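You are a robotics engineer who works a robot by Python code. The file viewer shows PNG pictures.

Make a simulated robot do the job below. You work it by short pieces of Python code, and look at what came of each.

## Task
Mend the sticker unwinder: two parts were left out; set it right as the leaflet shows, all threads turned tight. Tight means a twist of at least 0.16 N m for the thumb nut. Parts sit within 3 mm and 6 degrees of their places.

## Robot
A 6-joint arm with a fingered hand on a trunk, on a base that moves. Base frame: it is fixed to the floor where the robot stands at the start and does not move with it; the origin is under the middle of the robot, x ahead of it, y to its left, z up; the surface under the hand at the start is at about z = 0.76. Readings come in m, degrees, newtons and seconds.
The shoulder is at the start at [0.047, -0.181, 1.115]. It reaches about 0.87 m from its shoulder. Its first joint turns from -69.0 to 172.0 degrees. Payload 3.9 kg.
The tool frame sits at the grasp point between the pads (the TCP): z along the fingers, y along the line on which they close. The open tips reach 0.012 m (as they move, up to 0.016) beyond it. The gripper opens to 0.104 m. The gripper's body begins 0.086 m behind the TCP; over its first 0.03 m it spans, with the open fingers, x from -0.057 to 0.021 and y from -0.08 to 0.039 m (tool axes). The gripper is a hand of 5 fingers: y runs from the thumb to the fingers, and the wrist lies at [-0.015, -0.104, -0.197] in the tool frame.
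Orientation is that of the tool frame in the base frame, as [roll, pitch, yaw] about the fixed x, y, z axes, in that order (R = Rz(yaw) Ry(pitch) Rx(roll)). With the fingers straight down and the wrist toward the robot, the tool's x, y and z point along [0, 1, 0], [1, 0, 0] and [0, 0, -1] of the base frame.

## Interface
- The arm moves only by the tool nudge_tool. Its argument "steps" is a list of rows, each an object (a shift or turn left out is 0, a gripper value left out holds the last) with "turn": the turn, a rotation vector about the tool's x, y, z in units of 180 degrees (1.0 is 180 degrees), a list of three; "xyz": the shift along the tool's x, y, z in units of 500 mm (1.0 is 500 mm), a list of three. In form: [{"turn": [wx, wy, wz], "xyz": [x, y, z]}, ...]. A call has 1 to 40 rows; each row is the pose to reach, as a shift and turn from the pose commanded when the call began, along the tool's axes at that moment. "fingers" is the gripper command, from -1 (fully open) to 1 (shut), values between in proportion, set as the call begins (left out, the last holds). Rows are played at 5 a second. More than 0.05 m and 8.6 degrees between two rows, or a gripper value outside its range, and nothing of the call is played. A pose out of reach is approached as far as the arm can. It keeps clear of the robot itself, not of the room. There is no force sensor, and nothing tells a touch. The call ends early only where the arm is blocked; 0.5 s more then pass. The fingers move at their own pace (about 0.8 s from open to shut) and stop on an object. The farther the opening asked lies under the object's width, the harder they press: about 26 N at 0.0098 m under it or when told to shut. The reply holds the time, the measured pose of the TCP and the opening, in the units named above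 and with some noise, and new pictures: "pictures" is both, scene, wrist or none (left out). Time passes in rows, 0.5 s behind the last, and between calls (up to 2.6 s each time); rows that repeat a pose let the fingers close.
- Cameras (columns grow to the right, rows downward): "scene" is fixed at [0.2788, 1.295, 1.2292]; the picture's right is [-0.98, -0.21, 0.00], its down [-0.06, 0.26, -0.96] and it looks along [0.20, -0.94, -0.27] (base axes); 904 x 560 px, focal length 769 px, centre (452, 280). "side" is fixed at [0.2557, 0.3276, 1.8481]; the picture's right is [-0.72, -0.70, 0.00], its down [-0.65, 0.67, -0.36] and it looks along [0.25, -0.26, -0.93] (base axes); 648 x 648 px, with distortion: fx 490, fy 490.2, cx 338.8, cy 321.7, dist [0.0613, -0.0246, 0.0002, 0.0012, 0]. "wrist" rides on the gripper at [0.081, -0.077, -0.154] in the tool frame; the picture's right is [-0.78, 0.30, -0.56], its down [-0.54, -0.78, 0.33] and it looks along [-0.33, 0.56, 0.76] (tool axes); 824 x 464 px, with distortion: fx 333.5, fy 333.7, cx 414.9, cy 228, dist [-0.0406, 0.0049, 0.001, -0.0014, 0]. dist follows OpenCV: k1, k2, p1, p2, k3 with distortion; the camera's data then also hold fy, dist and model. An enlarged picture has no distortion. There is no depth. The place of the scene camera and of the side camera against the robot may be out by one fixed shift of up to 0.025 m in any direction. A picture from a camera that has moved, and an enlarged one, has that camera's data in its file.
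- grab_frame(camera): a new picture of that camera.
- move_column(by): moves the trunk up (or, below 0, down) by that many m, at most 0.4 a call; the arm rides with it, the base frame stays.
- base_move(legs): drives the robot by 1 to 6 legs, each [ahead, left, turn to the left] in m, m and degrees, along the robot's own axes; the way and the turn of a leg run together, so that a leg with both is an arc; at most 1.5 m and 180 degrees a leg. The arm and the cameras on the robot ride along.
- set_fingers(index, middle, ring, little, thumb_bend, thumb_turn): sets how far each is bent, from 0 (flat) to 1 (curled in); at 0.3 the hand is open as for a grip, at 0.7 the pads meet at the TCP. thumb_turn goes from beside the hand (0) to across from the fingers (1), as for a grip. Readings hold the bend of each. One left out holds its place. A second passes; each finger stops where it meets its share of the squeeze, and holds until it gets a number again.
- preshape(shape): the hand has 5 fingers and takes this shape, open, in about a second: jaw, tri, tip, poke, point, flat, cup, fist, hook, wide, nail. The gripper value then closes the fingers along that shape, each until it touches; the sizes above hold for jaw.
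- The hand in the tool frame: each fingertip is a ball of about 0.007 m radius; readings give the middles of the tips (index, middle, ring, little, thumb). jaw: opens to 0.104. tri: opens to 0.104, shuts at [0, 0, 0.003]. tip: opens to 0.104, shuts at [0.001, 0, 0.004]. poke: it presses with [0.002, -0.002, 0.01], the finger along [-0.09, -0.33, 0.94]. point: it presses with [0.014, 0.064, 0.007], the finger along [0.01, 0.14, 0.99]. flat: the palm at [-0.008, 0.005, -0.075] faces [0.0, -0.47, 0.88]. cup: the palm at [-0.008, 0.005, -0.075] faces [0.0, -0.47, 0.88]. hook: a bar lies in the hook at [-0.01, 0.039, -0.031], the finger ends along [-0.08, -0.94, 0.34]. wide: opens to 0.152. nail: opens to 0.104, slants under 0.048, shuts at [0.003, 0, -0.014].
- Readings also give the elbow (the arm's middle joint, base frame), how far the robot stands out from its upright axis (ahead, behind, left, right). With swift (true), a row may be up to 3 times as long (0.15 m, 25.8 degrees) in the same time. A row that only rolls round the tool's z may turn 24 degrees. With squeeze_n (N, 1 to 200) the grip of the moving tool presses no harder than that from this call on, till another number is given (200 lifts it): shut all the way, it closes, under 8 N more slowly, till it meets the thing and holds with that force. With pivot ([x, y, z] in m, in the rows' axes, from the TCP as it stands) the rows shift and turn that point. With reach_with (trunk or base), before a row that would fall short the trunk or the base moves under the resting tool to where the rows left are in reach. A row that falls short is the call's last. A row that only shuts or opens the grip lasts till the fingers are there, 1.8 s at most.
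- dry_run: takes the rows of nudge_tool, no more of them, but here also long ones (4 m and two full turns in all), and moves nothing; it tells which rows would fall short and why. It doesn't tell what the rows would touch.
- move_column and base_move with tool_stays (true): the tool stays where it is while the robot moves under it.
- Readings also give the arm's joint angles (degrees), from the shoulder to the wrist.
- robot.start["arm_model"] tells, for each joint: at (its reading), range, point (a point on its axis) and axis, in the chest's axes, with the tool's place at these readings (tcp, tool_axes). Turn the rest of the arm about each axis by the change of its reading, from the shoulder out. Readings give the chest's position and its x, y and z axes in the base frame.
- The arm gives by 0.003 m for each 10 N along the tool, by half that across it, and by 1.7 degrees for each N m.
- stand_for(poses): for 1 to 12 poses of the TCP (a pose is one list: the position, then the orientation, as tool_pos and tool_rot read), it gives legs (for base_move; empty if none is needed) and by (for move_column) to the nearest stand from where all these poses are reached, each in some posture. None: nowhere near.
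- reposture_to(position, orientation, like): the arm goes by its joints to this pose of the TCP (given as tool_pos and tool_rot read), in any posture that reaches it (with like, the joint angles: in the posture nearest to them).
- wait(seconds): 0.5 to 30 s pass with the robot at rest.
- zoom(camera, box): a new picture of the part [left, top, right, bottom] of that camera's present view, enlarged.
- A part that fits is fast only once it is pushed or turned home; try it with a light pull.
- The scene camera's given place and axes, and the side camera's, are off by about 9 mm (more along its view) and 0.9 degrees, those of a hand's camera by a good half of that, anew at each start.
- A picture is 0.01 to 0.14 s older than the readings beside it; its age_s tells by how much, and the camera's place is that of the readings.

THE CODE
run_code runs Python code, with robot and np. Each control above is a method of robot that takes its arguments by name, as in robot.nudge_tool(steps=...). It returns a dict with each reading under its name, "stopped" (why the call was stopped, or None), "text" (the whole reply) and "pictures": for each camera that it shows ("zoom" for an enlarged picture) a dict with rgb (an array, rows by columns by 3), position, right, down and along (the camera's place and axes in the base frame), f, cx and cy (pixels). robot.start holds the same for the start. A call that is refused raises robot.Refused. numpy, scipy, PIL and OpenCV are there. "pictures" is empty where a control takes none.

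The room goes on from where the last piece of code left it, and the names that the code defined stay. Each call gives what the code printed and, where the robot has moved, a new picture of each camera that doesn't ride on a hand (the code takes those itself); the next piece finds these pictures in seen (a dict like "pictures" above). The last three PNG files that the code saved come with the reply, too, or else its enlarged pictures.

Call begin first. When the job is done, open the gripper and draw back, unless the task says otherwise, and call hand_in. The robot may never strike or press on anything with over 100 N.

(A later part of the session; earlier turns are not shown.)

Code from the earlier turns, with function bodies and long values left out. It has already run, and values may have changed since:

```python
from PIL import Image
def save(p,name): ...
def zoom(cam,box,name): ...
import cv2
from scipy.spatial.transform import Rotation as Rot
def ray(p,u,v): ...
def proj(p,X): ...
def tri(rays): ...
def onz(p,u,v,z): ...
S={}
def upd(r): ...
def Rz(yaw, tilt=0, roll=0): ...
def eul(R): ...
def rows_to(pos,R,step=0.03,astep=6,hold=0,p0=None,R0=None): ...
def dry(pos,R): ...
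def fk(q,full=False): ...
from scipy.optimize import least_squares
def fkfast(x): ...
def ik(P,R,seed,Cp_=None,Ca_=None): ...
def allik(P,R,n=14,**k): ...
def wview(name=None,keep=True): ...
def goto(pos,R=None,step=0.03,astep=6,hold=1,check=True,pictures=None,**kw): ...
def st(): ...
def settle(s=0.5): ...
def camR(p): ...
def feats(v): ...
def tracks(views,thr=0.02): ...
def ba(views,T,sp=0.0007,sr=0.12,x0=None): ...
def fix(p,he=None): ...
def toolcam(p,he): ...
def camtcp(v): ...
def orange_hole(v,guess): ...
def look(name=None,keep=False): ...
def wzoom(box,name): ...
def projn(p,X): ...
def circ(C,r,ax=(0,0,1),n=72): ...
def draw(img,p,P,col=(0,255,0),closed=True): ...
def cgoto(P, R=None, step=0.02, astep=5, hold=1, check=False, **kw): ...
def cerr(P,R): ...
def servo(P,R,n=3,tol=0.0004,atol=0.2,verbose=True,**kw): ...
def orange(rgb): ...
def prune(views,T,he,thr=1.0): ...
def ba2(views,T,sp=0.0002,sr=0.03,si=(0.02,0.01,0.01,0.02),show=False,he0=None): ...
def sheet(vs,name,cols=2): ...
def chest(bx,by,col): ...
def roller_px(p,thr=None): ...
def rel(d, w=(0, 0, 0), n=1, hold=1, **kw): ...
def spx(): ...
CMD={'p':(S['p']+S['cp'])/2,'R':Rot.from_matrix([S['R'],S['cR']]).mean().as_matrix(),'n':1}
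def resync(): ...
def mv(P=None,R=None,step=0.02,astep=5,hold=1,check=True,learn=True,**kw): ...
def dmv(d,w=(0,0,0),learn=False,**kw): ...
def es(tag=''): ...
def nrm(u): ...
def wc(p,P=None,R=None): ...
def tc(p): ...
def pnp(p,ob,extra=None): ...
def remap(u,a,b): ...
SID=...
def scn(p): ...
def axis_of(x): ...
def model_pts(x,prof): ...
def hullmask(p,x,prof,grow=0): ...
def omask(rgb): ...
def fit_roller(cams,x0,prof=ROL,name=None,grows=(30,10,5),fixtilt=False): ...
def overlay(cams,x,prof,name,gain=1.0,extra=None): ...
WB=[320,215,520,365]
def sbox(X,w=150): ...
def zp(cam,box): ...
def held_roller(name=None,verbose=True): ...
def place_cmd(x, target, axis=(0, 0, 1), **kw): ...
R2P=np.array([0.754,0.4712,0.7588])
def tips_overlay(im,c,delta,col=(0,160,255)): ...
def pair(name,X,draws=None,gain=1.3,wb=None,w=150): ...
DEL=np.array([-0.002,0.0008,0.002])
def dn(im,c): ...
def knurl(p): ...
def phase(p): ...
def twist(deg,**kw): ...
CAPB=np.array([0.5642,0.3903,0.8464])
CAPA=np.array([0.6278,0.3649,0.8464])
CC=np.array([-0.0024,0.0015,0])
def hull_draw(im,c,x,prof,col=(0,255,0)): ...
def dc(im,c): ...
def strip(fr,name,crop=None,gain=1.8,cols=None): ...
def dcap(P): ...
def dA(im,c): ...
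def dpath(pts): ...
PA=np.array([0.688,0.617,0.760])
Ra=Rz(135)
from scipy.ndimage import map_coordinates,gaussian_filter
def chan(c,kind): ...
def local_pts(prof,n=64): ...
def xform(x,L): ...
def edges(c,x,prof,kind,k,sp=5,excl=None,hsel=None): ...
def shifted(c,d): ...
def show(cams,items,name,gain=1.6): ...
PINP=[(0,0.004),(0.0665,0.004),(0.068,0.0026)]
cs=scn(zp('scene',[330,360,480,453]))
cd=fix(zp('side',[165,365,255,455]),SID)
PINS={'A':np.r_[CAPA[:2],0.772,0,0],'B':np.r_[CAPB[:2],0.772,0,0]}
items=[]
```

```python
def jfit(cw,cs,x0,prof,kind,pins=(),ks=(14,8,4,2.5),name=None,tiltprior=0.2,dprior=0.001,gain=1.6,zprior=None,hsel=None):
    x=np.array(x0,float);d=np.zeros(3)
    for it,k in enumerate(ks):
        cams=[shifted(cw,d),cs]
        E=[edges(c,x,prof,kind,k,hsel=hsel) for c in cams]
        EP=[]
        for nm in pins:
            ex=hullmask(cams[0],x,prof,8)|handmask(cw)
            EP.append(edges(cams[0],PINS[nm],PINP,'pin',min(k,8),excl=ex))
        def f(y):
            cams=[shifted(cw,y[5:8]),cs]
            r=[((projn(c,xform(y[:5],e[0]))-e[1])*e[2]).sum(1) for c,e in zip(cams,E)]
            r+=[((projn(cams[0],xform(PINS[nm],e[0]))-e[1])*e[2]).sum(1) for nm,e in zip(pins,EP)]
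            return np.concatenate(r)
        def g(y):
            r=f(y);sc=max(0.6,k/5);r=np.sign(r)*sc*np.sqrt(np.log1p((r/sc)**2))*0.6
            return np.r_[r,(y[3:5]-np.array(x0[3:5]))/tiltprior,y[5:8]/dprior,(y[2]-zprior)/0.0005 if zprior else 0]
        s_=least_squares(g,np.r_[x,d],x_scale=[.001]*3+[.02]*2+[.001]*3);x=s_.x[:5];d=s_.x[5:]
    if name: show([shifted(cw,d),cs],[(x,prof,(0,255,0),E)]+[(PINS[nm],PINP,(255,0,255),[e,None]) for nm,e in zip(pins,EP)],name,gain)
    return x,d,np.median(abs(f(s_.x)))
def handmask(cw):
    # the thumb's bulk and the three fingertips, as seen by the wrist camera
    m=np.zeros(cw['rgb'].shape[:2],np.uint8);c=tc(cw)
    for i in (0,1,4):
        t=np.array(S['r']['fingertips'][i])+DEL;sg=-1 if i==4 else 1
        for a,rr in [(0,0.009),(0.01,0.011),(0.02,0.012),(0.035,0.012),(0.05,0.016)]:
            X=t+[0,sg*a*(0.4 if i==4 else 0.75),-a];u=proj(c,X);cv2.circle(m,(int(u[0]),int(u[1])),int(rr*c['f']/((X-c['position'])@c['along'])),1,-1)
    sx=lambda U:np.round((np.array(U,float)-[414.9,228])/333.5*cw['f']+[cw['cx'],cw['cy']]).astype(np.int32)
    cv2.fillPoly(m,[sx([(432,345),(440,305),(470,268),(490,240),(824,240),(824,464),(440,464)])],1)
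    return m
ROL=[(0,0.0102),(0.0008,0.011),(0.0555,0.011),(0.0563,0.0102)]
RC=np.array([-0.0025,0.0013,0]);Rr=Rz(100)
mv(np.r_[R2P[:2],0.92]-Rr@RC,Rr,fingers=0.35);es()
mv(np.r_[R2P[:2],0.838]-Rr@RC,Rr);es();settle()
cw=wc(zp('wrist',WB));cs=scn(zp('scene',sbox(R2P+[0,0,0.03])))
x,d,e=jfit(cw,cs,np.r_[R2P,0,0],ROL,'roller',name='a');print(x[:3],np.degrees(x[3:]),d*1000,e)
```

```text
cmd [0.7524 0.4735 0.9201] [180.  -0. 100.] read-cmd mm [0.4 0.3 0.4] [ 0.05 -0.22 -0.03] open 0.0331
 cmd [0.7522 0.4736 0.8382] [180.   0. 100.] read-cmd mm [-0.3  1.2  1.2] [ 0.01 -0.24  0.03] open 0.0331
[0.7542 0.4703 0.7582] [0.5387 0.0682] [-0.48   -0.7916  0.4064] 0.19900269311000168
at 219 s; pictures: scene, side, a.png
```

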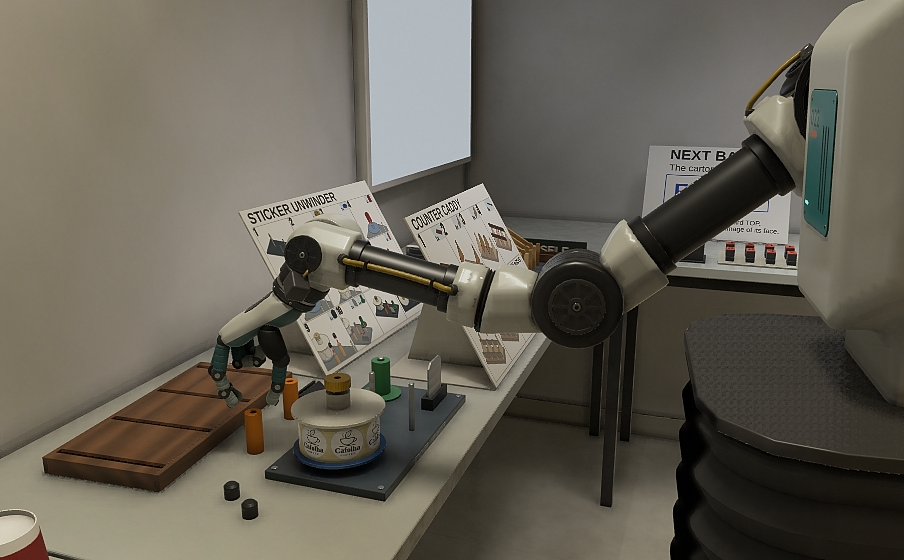

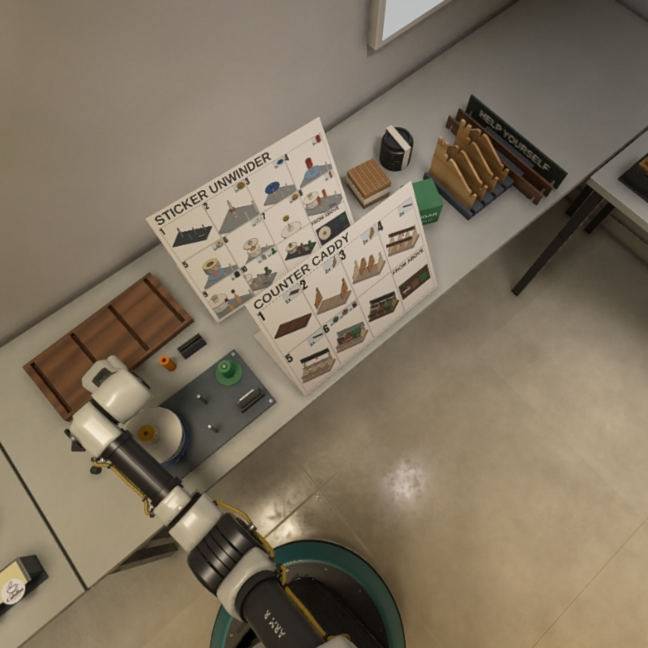

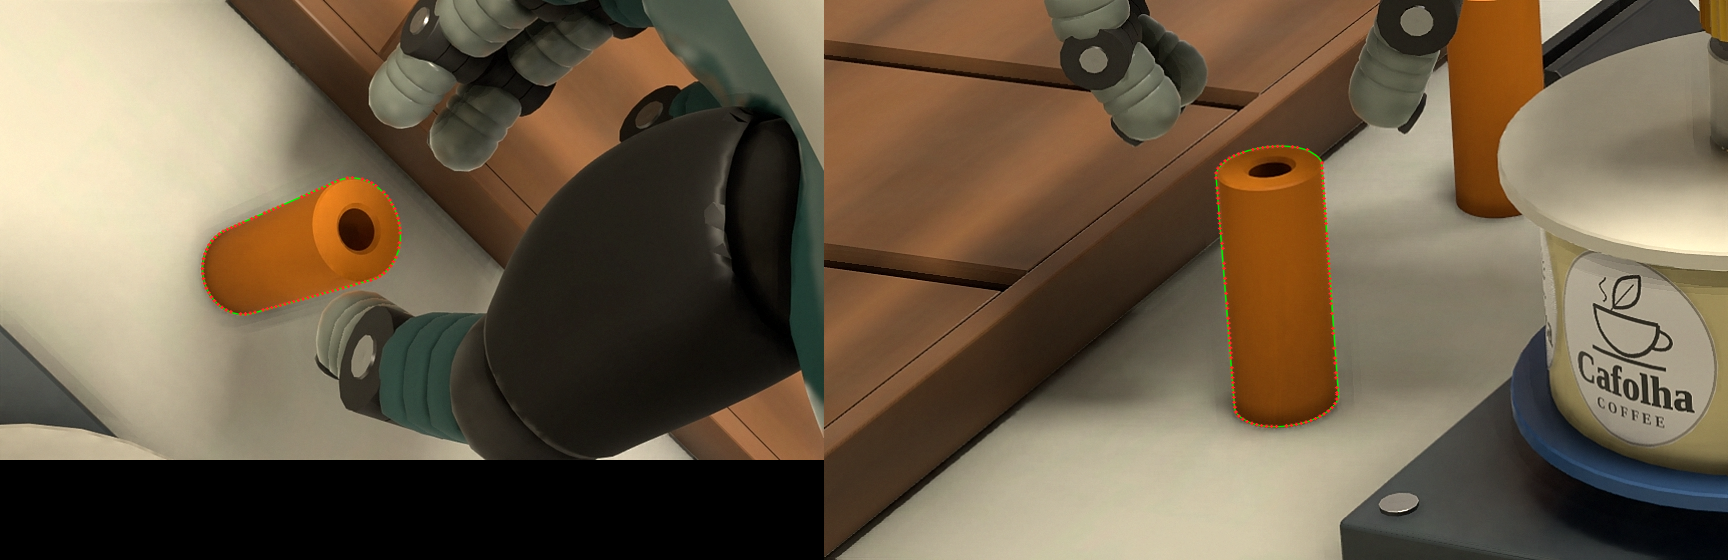

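```python
def grab_target(x,d,h,R,C,ztcp):
    c=x[:3]+axis_of(x)*h-d
    return np.r_[c[:2],ztcp]-R@C
mv(grab_target(x,d,0.042,Rr,RC,0.8055),Rr,step=0.008);es();settle()
cw=wc(zp('wrist',WB));cs=scn(zp('scene',sbox(R2P+[0,0,0.03])))
x,d,e=jfit(cw,cs,x,ROL,'roller',name='a');print('in tool',CMD['R'].T@(x[:3]+axis_of(x)*0.042-d-CMD['p'])*1000,d*1000)
mv(hold=9,fingers=1,squeeze_n=7);settle();es()
HELD={}
def remember(x,d):
    HELD['b']=CMD['R'].T@(x[:3]-d-CMD['p']);HELD['a']=CMD['R'].T@axis_of(x);HELD['d']=d
def measure(prof,kind,pins=(),name=None,zoff=0.02,w=150,wb=None,**kw):
    b=CMD['p']+CMD['R']@HELD['b'];a=CMD['R']@HELD['a']
    cw=wc(zp('wrist',WB if wb is None else wb));cs=scn(zp('scene',sbox(b+[0,0,zoff],w)))
    x,d,e=jfit(cw,cs,np.r_[b,a[:2]/a[2]],prof,kind,pins,name=name,**kw);remember(x,d);S['last']=(cw,cs)
    s_='bottom %s tilt %s | d %s | in hand %s %s res %.2f'%(x[:3].round(4),np.degrees(x[3:]).round(1),(d*1000).round(1),(HELD['b']*1000).round(1),np.degrees(HELD['a'][:2]).round(1),e)
    if pins:
        P=PINS[pins[0]];a=axis_of(x);hit=x[:3]+a*(0.840-x[2])/a[2] if x[2]<0.84 else x[:3]
        s_+=' || off pin mm %s gap %.1f'%(((hit-P[:3])[:2]*1000).round(2),(x[2]-0.840)*1000)
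    print(s_);return x
remember(x,d);x=measure(ROL,'roller')
mv(CMD['p']+[0,0,0.02],step=0.006);x=measure(ROL,'roller','','b')
```

```text
cmd [0.7535 0.4733 0.8054] [180.   0. 100.] read-cmd mm [ 0.7 -0.1 -0.6] [ 0.02 -0.15  0.  ] open 0.0331
in tool [-1.9953  0.8867  5.4164] [-0.1576 -1.0259  0.1756]
 cmd [0.7535 0.4733 0.8054] [180.   0. 100.] read-cmd mm [ 0.6 -0.1 -0.1] [ 0.   -0.15 -0.01] open 0.0141
bottom [0.7516 0.4711 0.7585] tilt [ 1.9 -0.7] | d [-0.1 -0.8  0.2] | in hand [-1.1 -2.  47.2] [-1.   1.8] res 0.29
bottom [0.7518 0.4723 0.7784] tilt [ 2.5 -2.7] | d [ 0.2 -0.8  0.3] | in hand [-0.1 -2.1 47.3] [-3.1  2. ] res 0.35
at 226 s; pictures: scene, side, a.png, b.png
```

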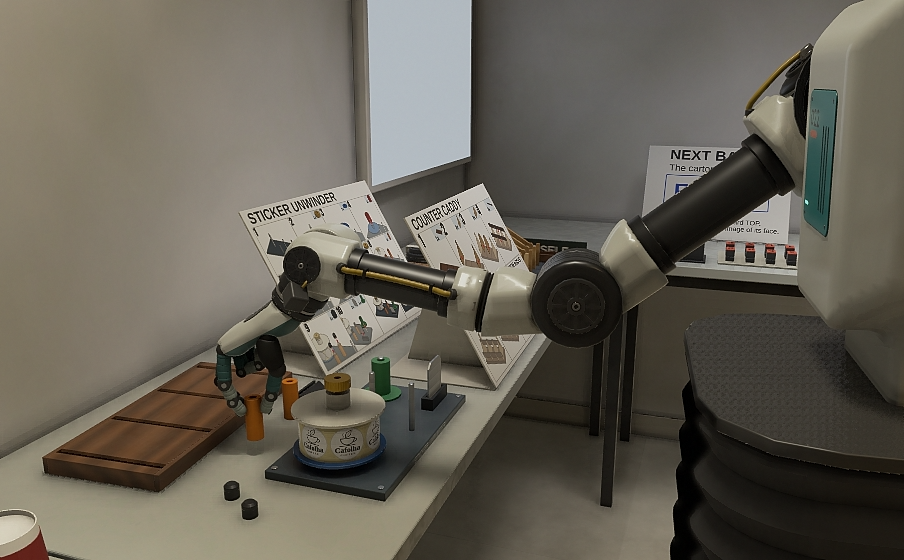

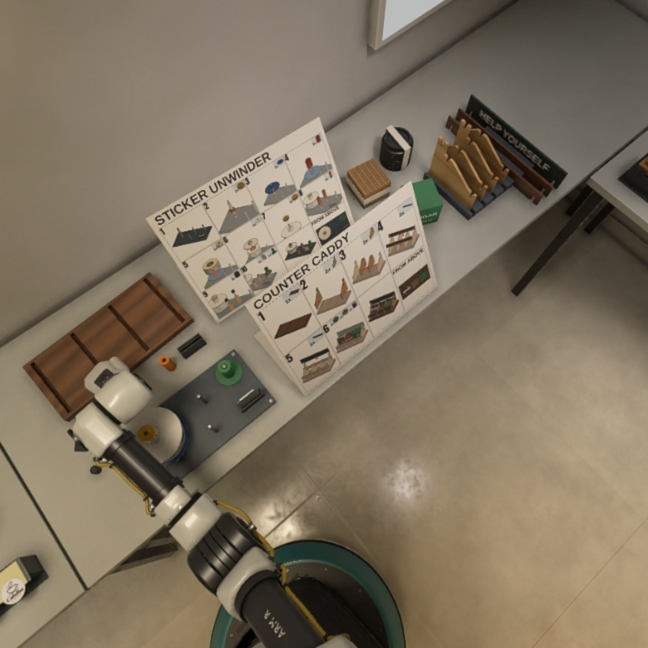

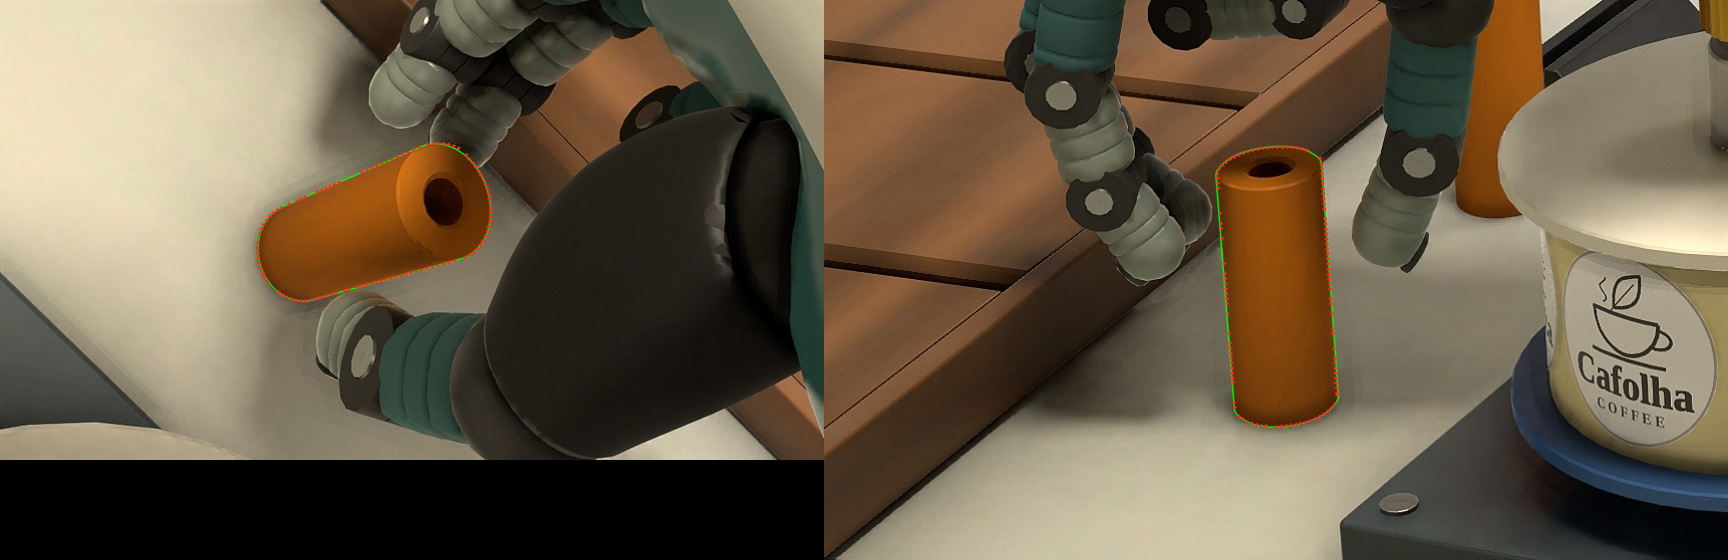

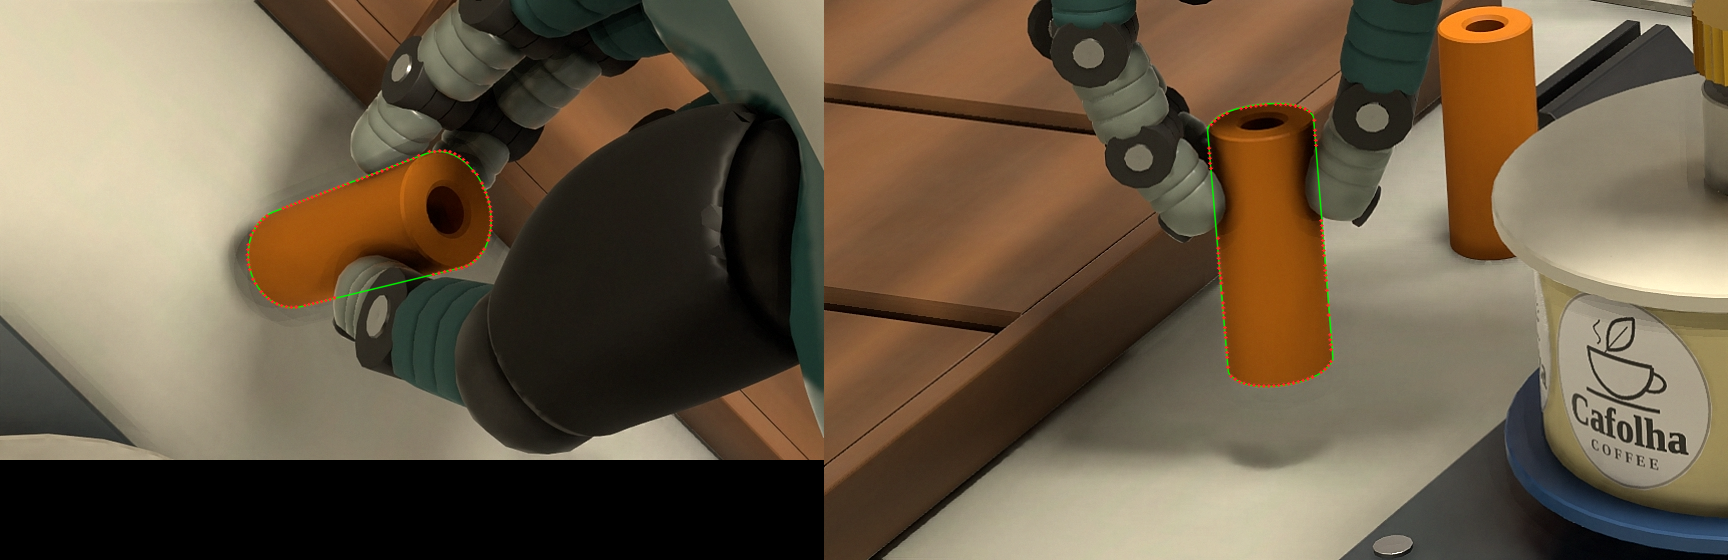

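```python
def to_over(P,zb,yaw,**kw):
    # hand pose that puts the held thing upright with its bottom at (P, zb)
    R=Rz(yaw);a=R@HELD['a'];R=Rot.from_rotvec(np.cross(a,[0,0,1.])).as_matrix()@R
    return mv(np.r_[P[:2],zb]-R@HELD['b'],R,**kw)
mv((0.752,0.47,0.945),Rr);es()
to_over(PINS['B'],0.897,120,step=0.015);es()
to_over(PINS['B'],0.862,120,step=0.012);es();settle()
WR=[290,215,490,365]
x=measure(ROL,'roller',('B',),'a',zoff=-0.005,wb=WR)
```

```text
cmd [0.7519 0.4701 0.9451] [-180.   -0.  100.] read-cmd mm [-0.5  0.6  0.5] [ 0.    0.15 -0.02] open 0.0115
 cmd [0.5635 0.3927 0.9444] [178.    3.1 119.9] read-cmd mm [ 0.9 -0.1  0.8] [-0.08 -0.15 -0.03] open 0.0115
 cmd [0.5634 0.3924 0.9093] [178.    3.1 119.9] read-cmd mm [ 0.3 -1.8 -0.1] [-0.03 -0.13 -0.09] open 0.0125
bottom [0.5627 0.3907 0.8638] tilt [ 0.4 -0.3] | d [-0.5 -0.   1.7] | in hand [ 1.2 -2.6 47.1] [-3.6  2.2] res 0.22 || off pin mm [-1.6   0.49] gap 23.8
at 232 s; pictures: scene, side, a.png
```

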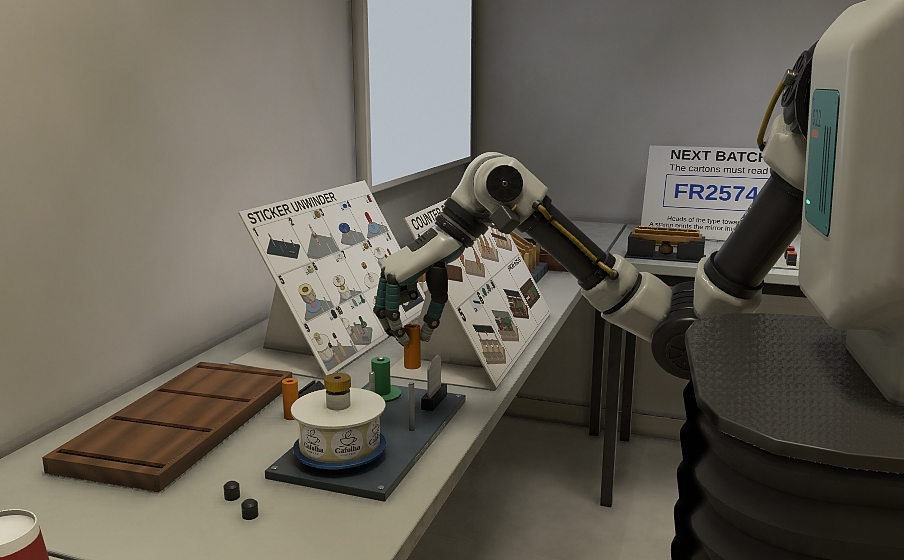

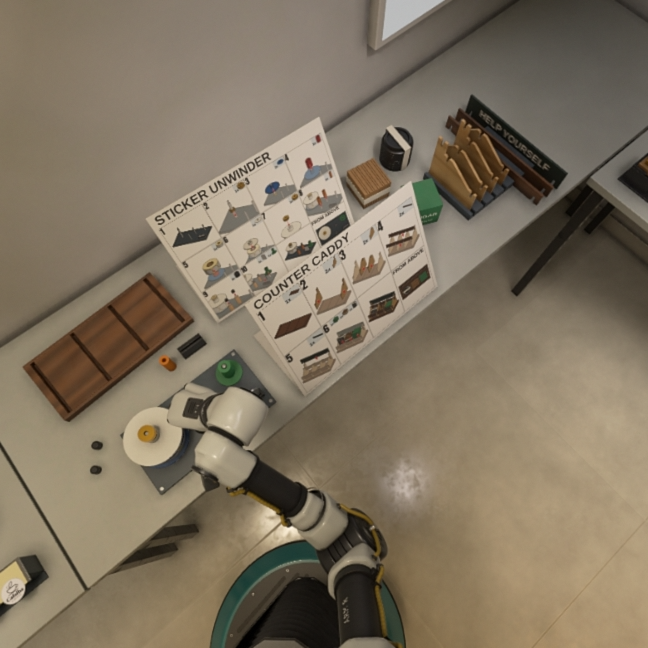

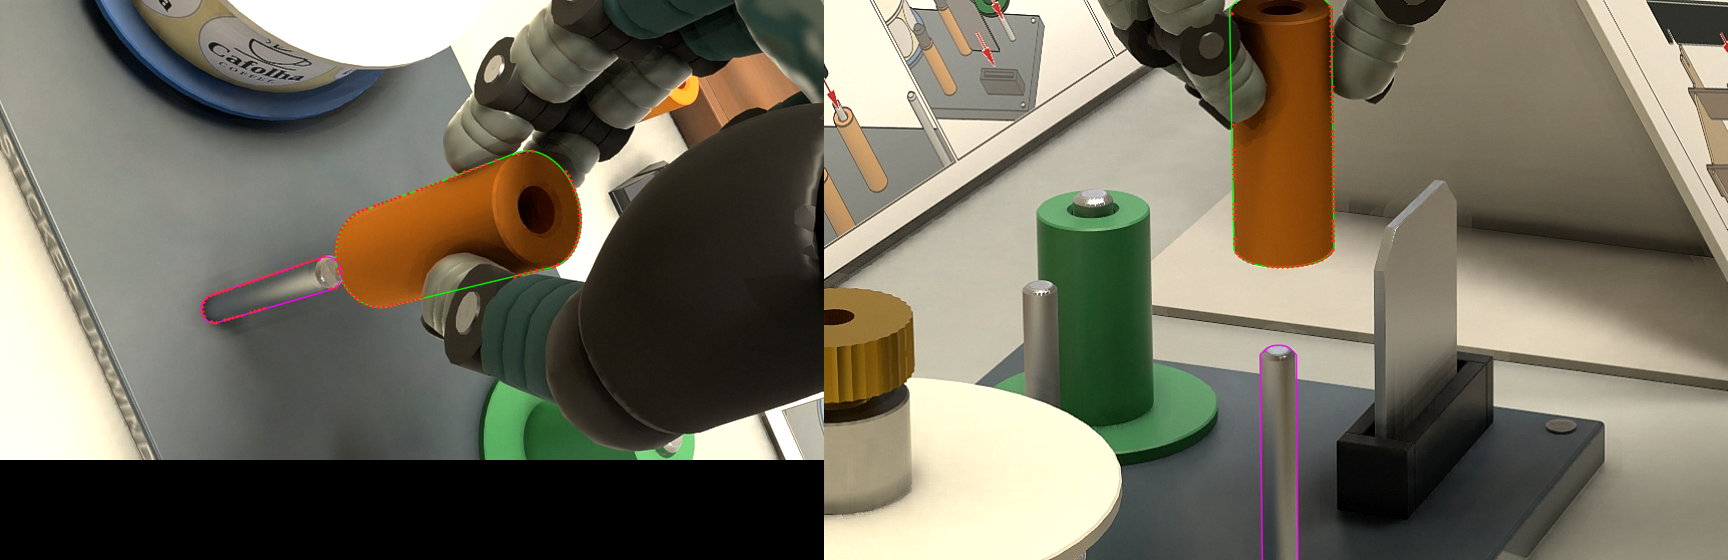

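```python
def align(x,P,zb,tilt=True,gain=1.0,**kw):
    tgt=np.r_[x[:2]+gain*(P[:2]-x[:2]),zb]
    xx=x.copy()
    if not tilt or np.degrees(np.hypot(*x[3:]))<0.8: xx[3:]=0
    return place_cmd(xx,tgt,**kw)
align(x,PINS['B'],0.846,step=0.006);settle()
x=measure(ROL,'roller',('B',),None,zoff=0.005,wb=WR)
align(x,PINS['B'],0.842,step=0.003);settle()
x=measure(ROL,'roller',('B',),'a',zoff=0.005,wb=WR)
```

```text
bottom [0.5647 0.3907 0.8455] tilt [ 0.2 -0.3] | d [-0.   0.3  0.9] | in hand [ 1.3 -2.7 46.8] [-3.5  2.1] res 0.24 || off pin mm [0.34 0.42] gap 5.5
bottom [0.5643 0.3895 0.8423] tilt [0.3 0.7] | d [-0.1  0.3  1. ] | in hand [ 0.7 -3.  46.7] [-2.6  2.6] res 0.25 || off pin mm [-0.08 -0.73] gap 2.3
at 235 s; pictures: scene, side, a.png
```

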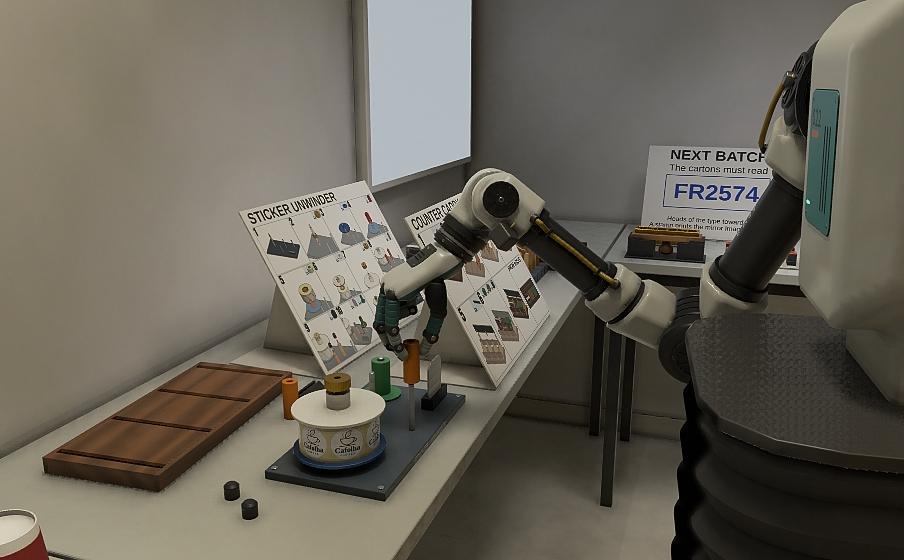

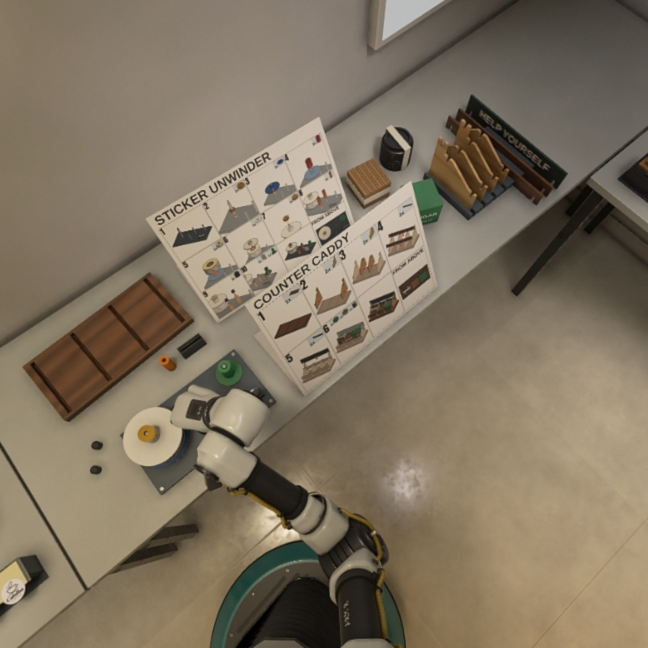

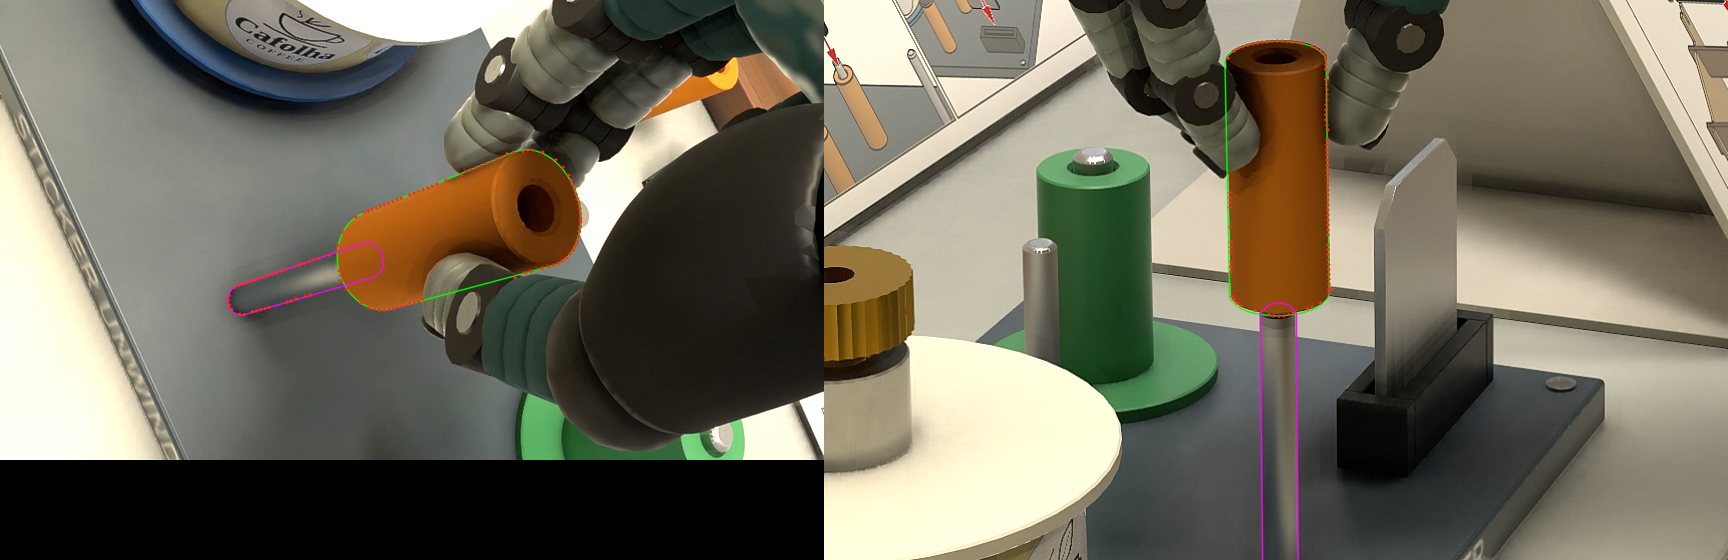

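```python
dmv([0,0.0005,-0.005],step=0.002);es()
x=measure(ROL,'roller',('B',),None,zoff=0.01,wb=WR)
dmv([0,0,-0.005],step=0.002);es()
x=measure(ROL,'roller',('B',),'a',zoff=0.01,wb=WR)
```

```text
cmd [0.5647 0.392  0.883 ] [178.    3.1 119.9] read-cmd mm [ 0.5 -0.1 -0.2] [ 0.   -0.05 -0.04] open 0.0123
bottom [0.5646 0.3902 0.8373] tilt [0.1 1.1] | d [0.1 0.8 0.7] | in hand [ 0.3 -3.1 46.4] [-2.2  2.6] res 0.27 || off pin mm [0.27 0.02] gap -2.7
 cmd [0.5647 0.392  0.878 ] [178.    3.1 119.9] read-cmd mm [ 0.1 -0.9  0.6] [-0.05 -0.14 -0.06] open 0.0123
bottom [0.5645 0.3898 0.8319] tilt [-0.3  0.4] | d [-0.1 -0.   0. ] | in hand [ 0.6 -2.8 46.1] [-2.6  2. ] res 0.25 || off pin mm [ 0.09 -0.38] gap -8.1
at 237 s; pictures: scene, side, a.png
```

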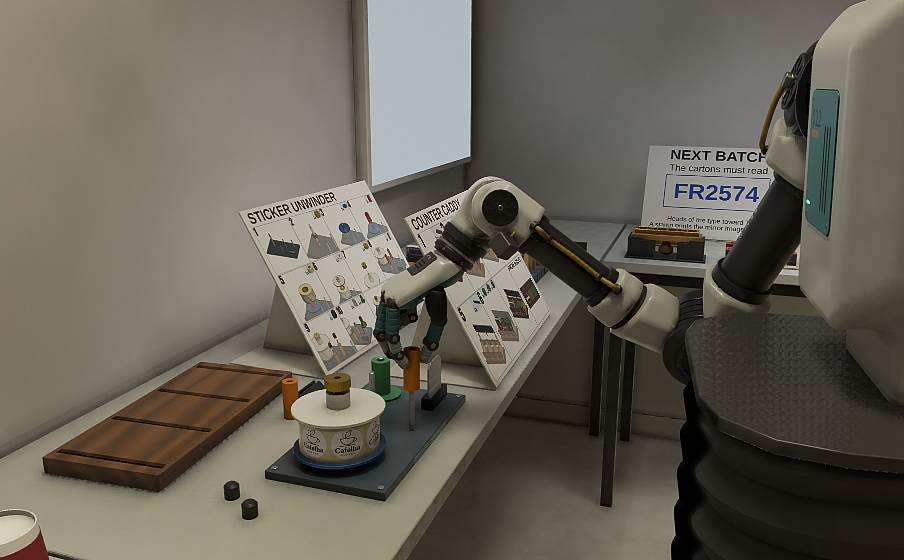

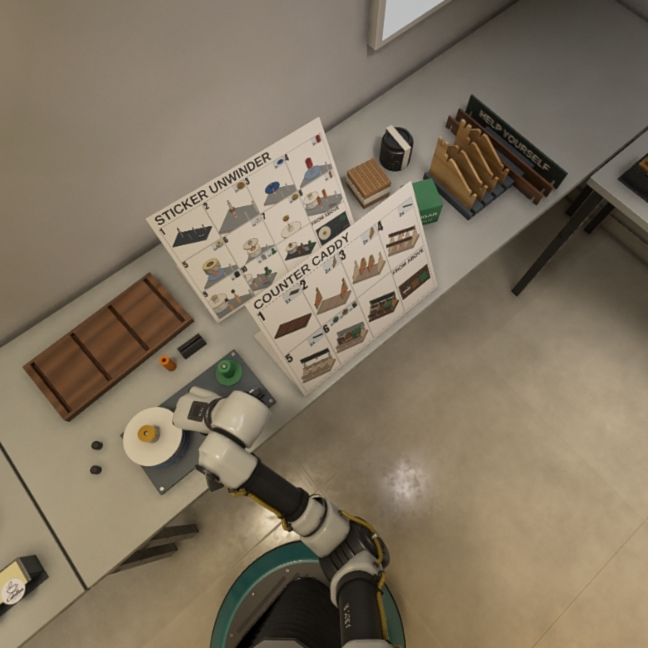

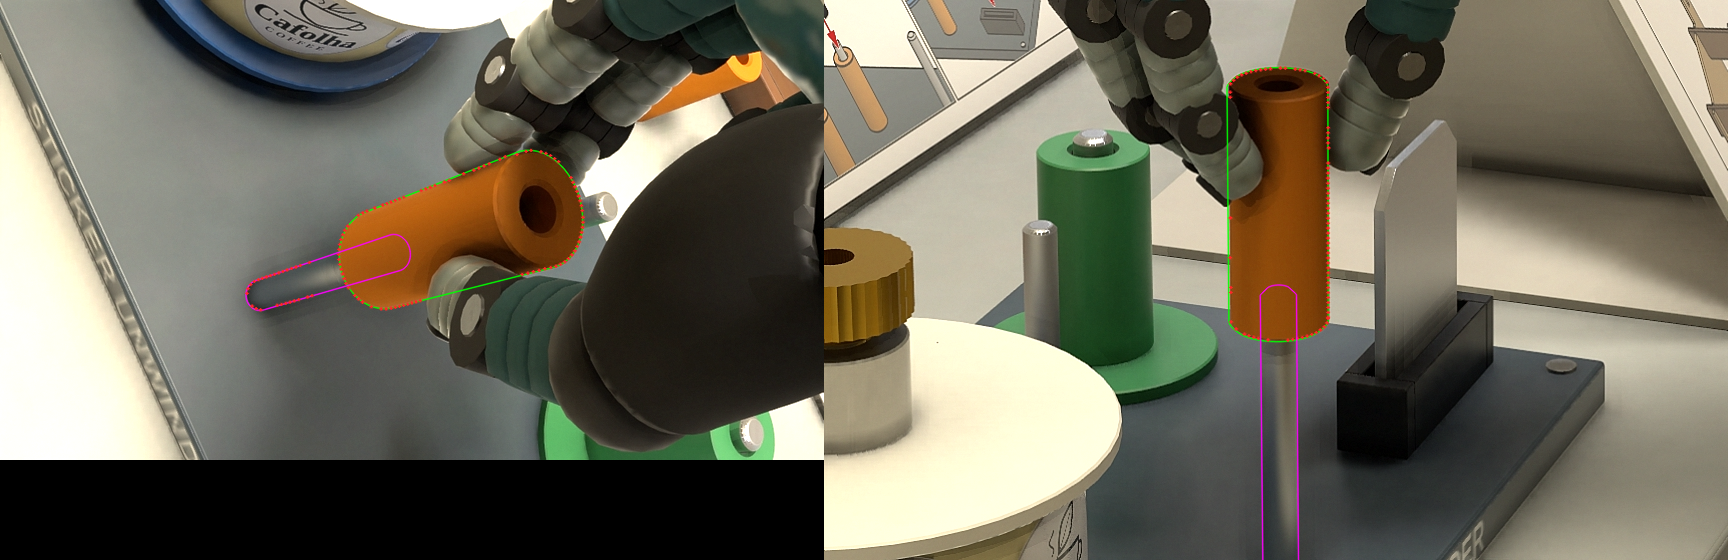

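```python
def spin_down(P,deg,dz,**kw):
    Rd=Rot.from_euler('z',deg,degrees=True).as_matrix();c=np.r_[P[:2],CMD['p'][2]]
    return mv(c+Rd@(CMD['p']-c)+[0,0,dz],Rd@CMD['R'],learn=False,**kw)
for i in range(3):
    spin_down(PINS['B'],-5,-0.014,step=0.004);es()
    x=measure(ROL,'roller',('B',),'a',zoff=0.025,wb=WR)
    if HELD['b'][2]<0.043 or abs(S['ep'][2])>0.003: print('check');break
```

```text
cmd [0.5648 0.392  0.864 ] [178.    3.1 114.9] read-cmd mm [-0.1  0.3  0.5] [-0.11 -0.08  0.06] open 0.0123
bottom [0.5647 0.3897 0.8186] tilt [-1.   0.3] | d [-0.4 -0.4  0.7] | in hand [ 0.7 -2.2 46.1] [-2.4  1.2] res 0.30 || off pin mm [-0.05 -0.42] gap -21.4
 cmd [0.565  0.3919 0.85  ] [178.    3.1 109.9] read-cmd mm [ 0.7 -0.1  0.5] [ 0.05 -0.02  0.16] open 0.0123
bottom [0.5646 0.3896 0.8042] tilt [-0.6  1.8] | d [-0.4  0.8  0.4] | in hand [-0.5 -2.7 46.2] [-1.2  2. ] res 0.33 || off pin mm [-0.12  0.49] gap -35.8
 cmd [0.5651 0.3919 0.836 ] [178.    3.1 104.9] read-cmd mm [-0.2 -0.9  0.6] [ 0.08  0.15 -0.05] open 0.0122
bottom [0.5641 0.3908 0.7903] tilt [-0.1 -0.6] | d [-0.5  0.1  0.4] | in hand [ 1.5 -2.4 46. ] [-3.6  1.8] res 0.45 || off pin mm [-0.31  0.11] gap -49.7
at 241 s; pictures: scene, side, a.png
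```

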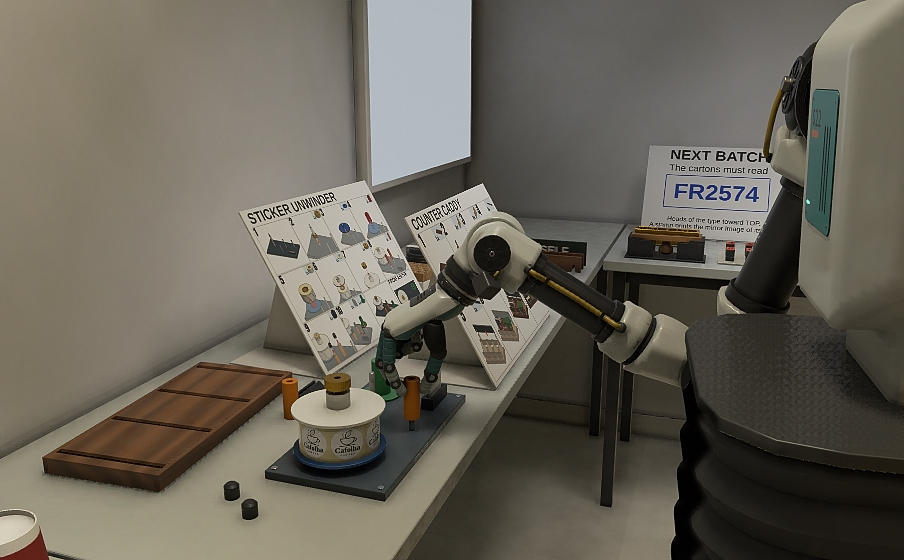

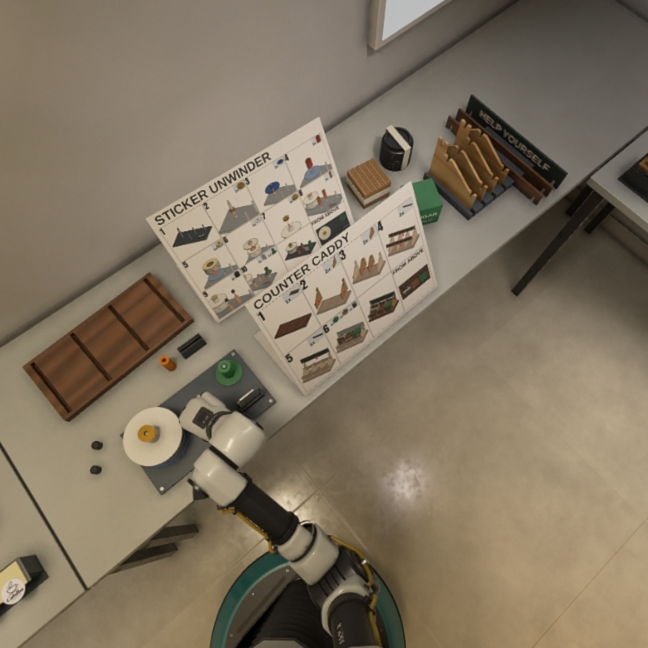

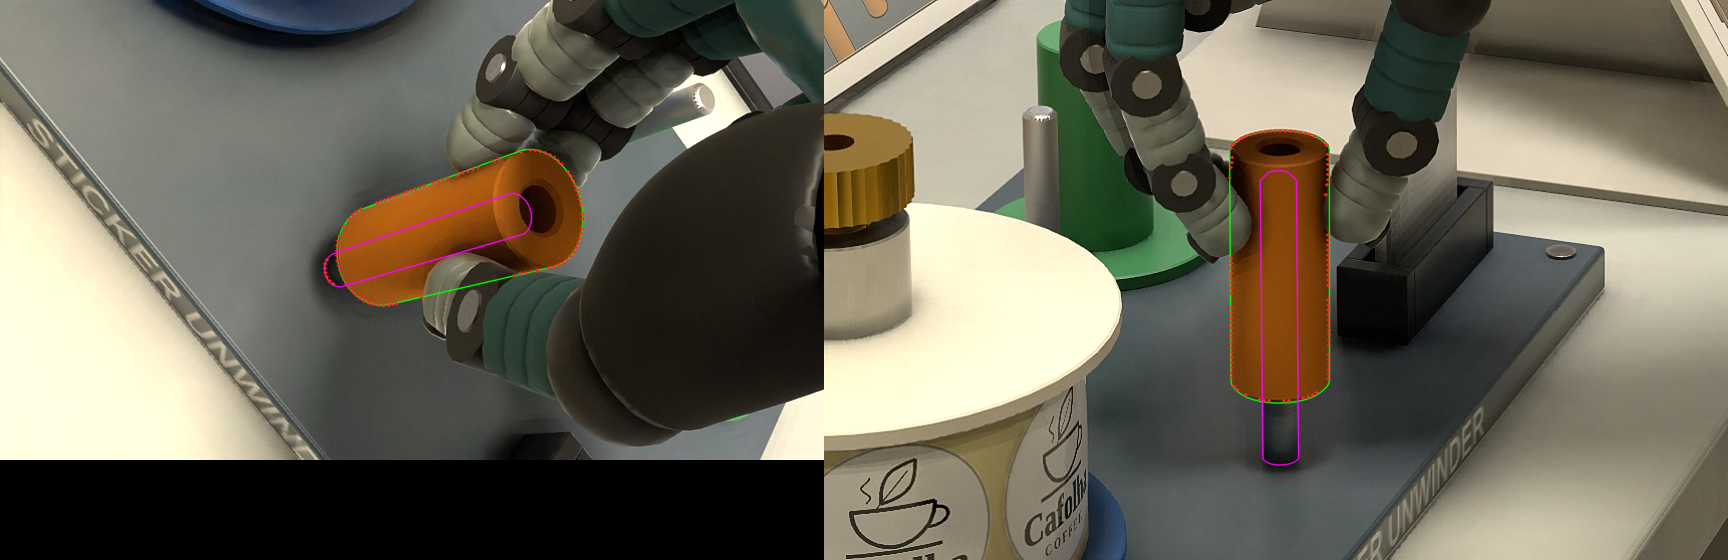

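```python
dmv([0,0,-0.012],step=0.004);es()
x=measure(ROL,'roller',(),None,zoff=0.03,wb=WR)
dmv([0,0,0.7720-x[2]],step=0.002);es()
x=measure(ROL,'roller',(),None,zoff=0.03,wb=WR)
mv(hold=4,fingers=0.38);es()
x=measure(ROL,'roller',(),'a',zoff=0.03,wb=WR)
mv(CMD['p']+[0,0,0.05],step=0.01);es()
cs=scn(zp('scene',[330,360,480,453]));strip([cs],'b')
```

```text
cmd [0.5651 0.3919 0.824 ] [178.    3.1 104.9] read-cmd mm [-0.  -0.1 -0.3] [ 0.01  0.15 -0.01] open 0.012
bottom [0.564  0.3896 0.7769] tilt [ 0.8 -0.3] | d [-0.2 -0.4 -0.3] | in hand [ 1.  -3.  46.8] [-3.6  2.8] res 0.35
 cmd [0.5651 0.3919 0.8191] [178.    3.1 104.9] read-cmd mm [-0.3  0.4 -0.5] [0.01 0.05 0.06] open 0.0126
bottom [0.564  0.3894 0.7724] tilt [ 0.6 -0. ] | d [-0.3 -0.3 -0.3] | in hand [ 0.6 -3.  46.4] [-3.3  2.6] res 0.40
 cmd [0.5651 0.3919 0.8191] [178.    3.1 104.9] read-cmd mm [ 0.   0.4 -0.3] [0.02 0.06 0.11] open 0.0326
bottom [0.5642 0.3893 0.7713] tilt [-0.3  0.5] | d [ 0.1 -0.3 -0.4] | in hand [ 0.6 -3.2 47.4] [-2.5  1.8] res 0.29
 cmd [0.5652 0.3919 0.8691] [178.    3.1 104.9] read-cmd mm [ 0.4 -0.1 -0.1] [-0.    0.04 -0.04] open 0.0326
at 247 s; pictures: scene, side, a.png, b.png
```

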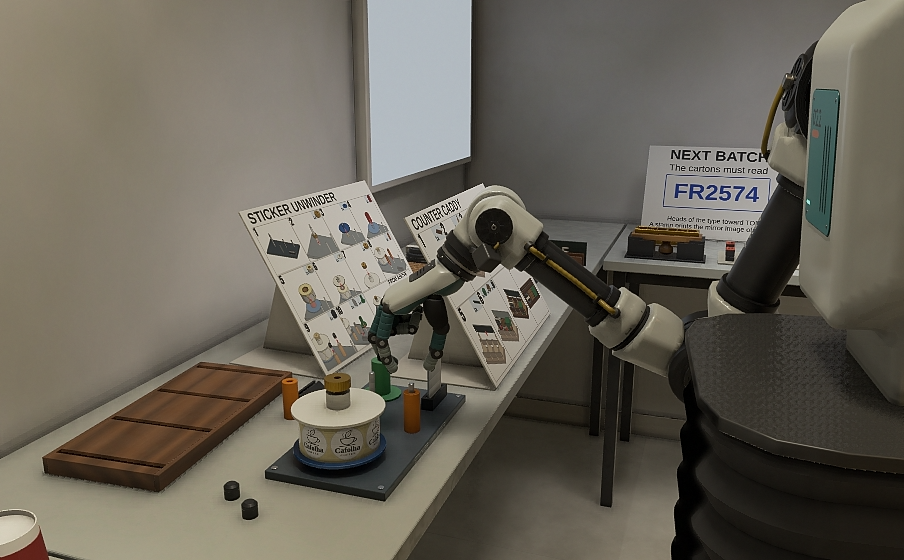

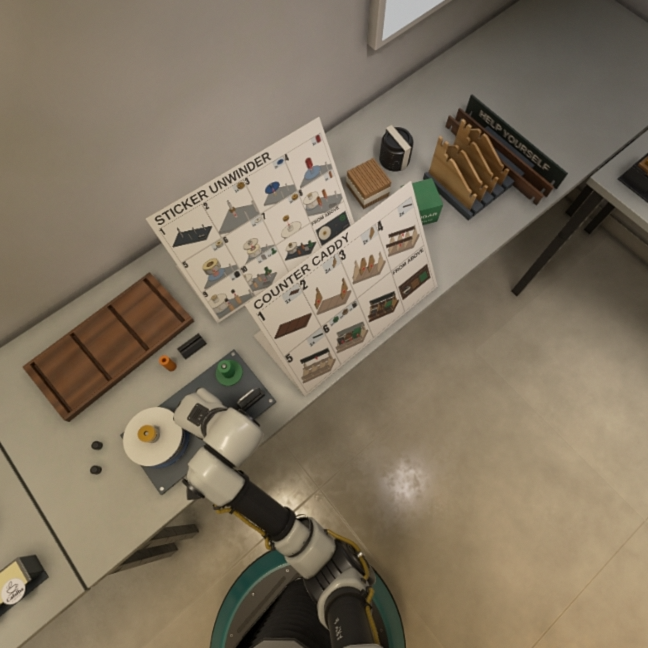

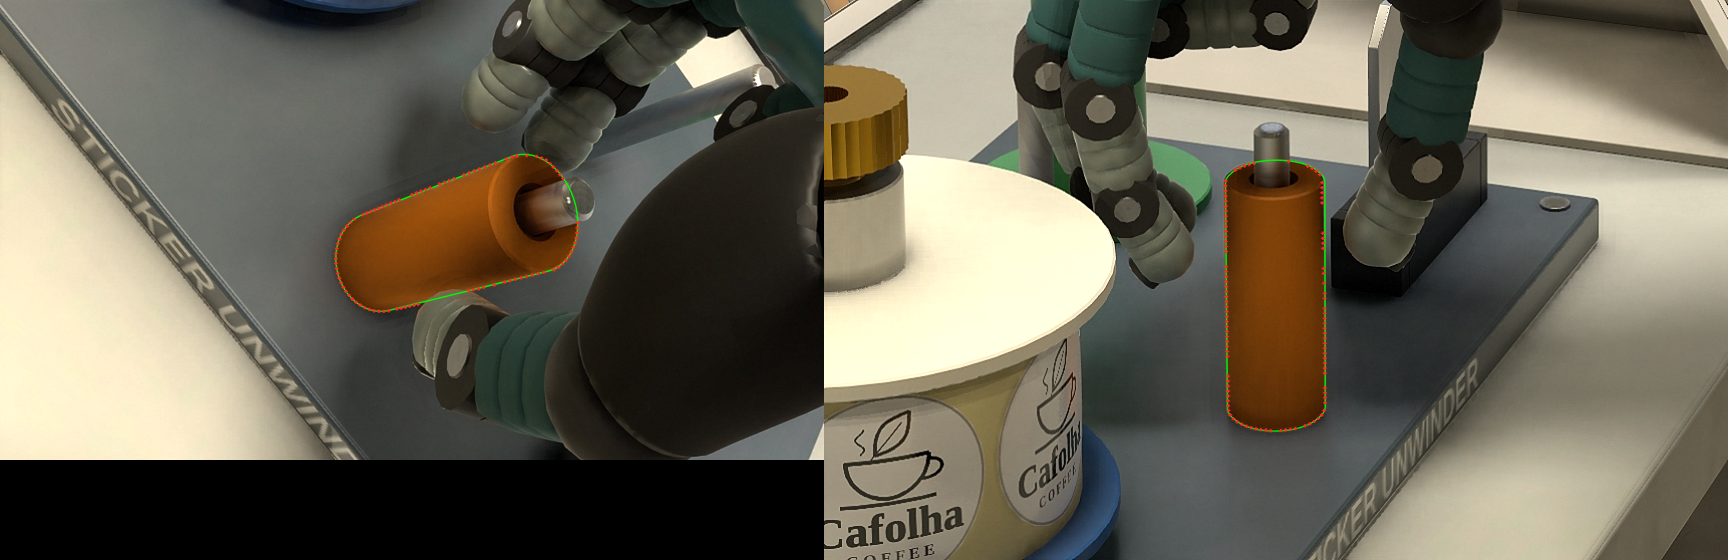

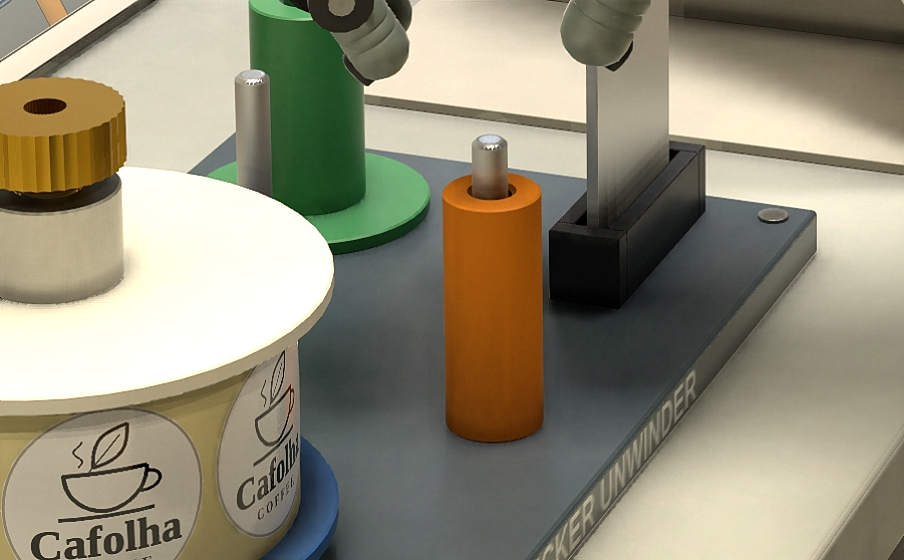

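```python
R1P=np.array([0.7515,0.3643,0.758]);Rr=Rz(95)
mv((0.58,0.385,0.91),Rz(100));es()
mv(np.r_[R1P[:2],0.90]-Rr@RC,Rr,fingers=0.35);es()
mv(np.r_[R1P[:2],0.838]-Rr@RC,Rr);es();settle()
cw=wc(zp('wrist',WB));cs=scn(zp('scene',sbox(R1P+[0,0,0.03])))
x,d,e=jfit(cw,cs,np.r_[R1P,0,0],ROL,'roller',name='a');print(x[:3],np.degrees(x[3:]),d*1000,e)
mv(grab_target(x,d,0.042,Rr,RC+[0,-0.0007,0],0.8055),Rr,step=0.008);es();settle()
cw=wc(zp('wrist',WB));cs=scn(zp('scene',sbox(R1P+[0,0,0.03])))
x,d,e=jfit(cw,cs,x,ROL,'roller',name='b');print('in tool',CMD['R'].T@(x[:3]+axis_of(x)*0.042-d-CMD['p'])*1000,d*1000)
```

```text
cmd [0.5799 0.385  0.91  ] [-180.    0.  100.] read-cmd mm [-0.4  0.1 -0.1] [-0.26  0.17  0.14] open 0.0326
 cmd [0.75   0.3667 0.9   ] [-180.    0.   95.] read-cmd mm [0.3 0.4 0.1] [-0.14  0.08  0.06] open 0.0335
 cmd [0.75   0.3665 0.838 ] [180.   0.  95.] read-cmd mm [ 0.1 -0.9 -0.3] [-0.24 -0.02  0.18] open 0.0335
[0.7513 0.3634 0.7583] [ 0.7648 -0.3204] [-1.0205 -0.7822  0.5638] 0.2129335738757771
 cmd [0.7521 0.3664 0.8055] [180.   0.  95.] read-cmd mm [0.7 0.1 0.1] [-0.22 -0.04  0.09] open 0.0335
in tool [-3.1459  0.0364  5.9063] [-0.5227 -0.6565  0.1989]
at 254 s; pictures: scene, side, a.png, b.png
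```

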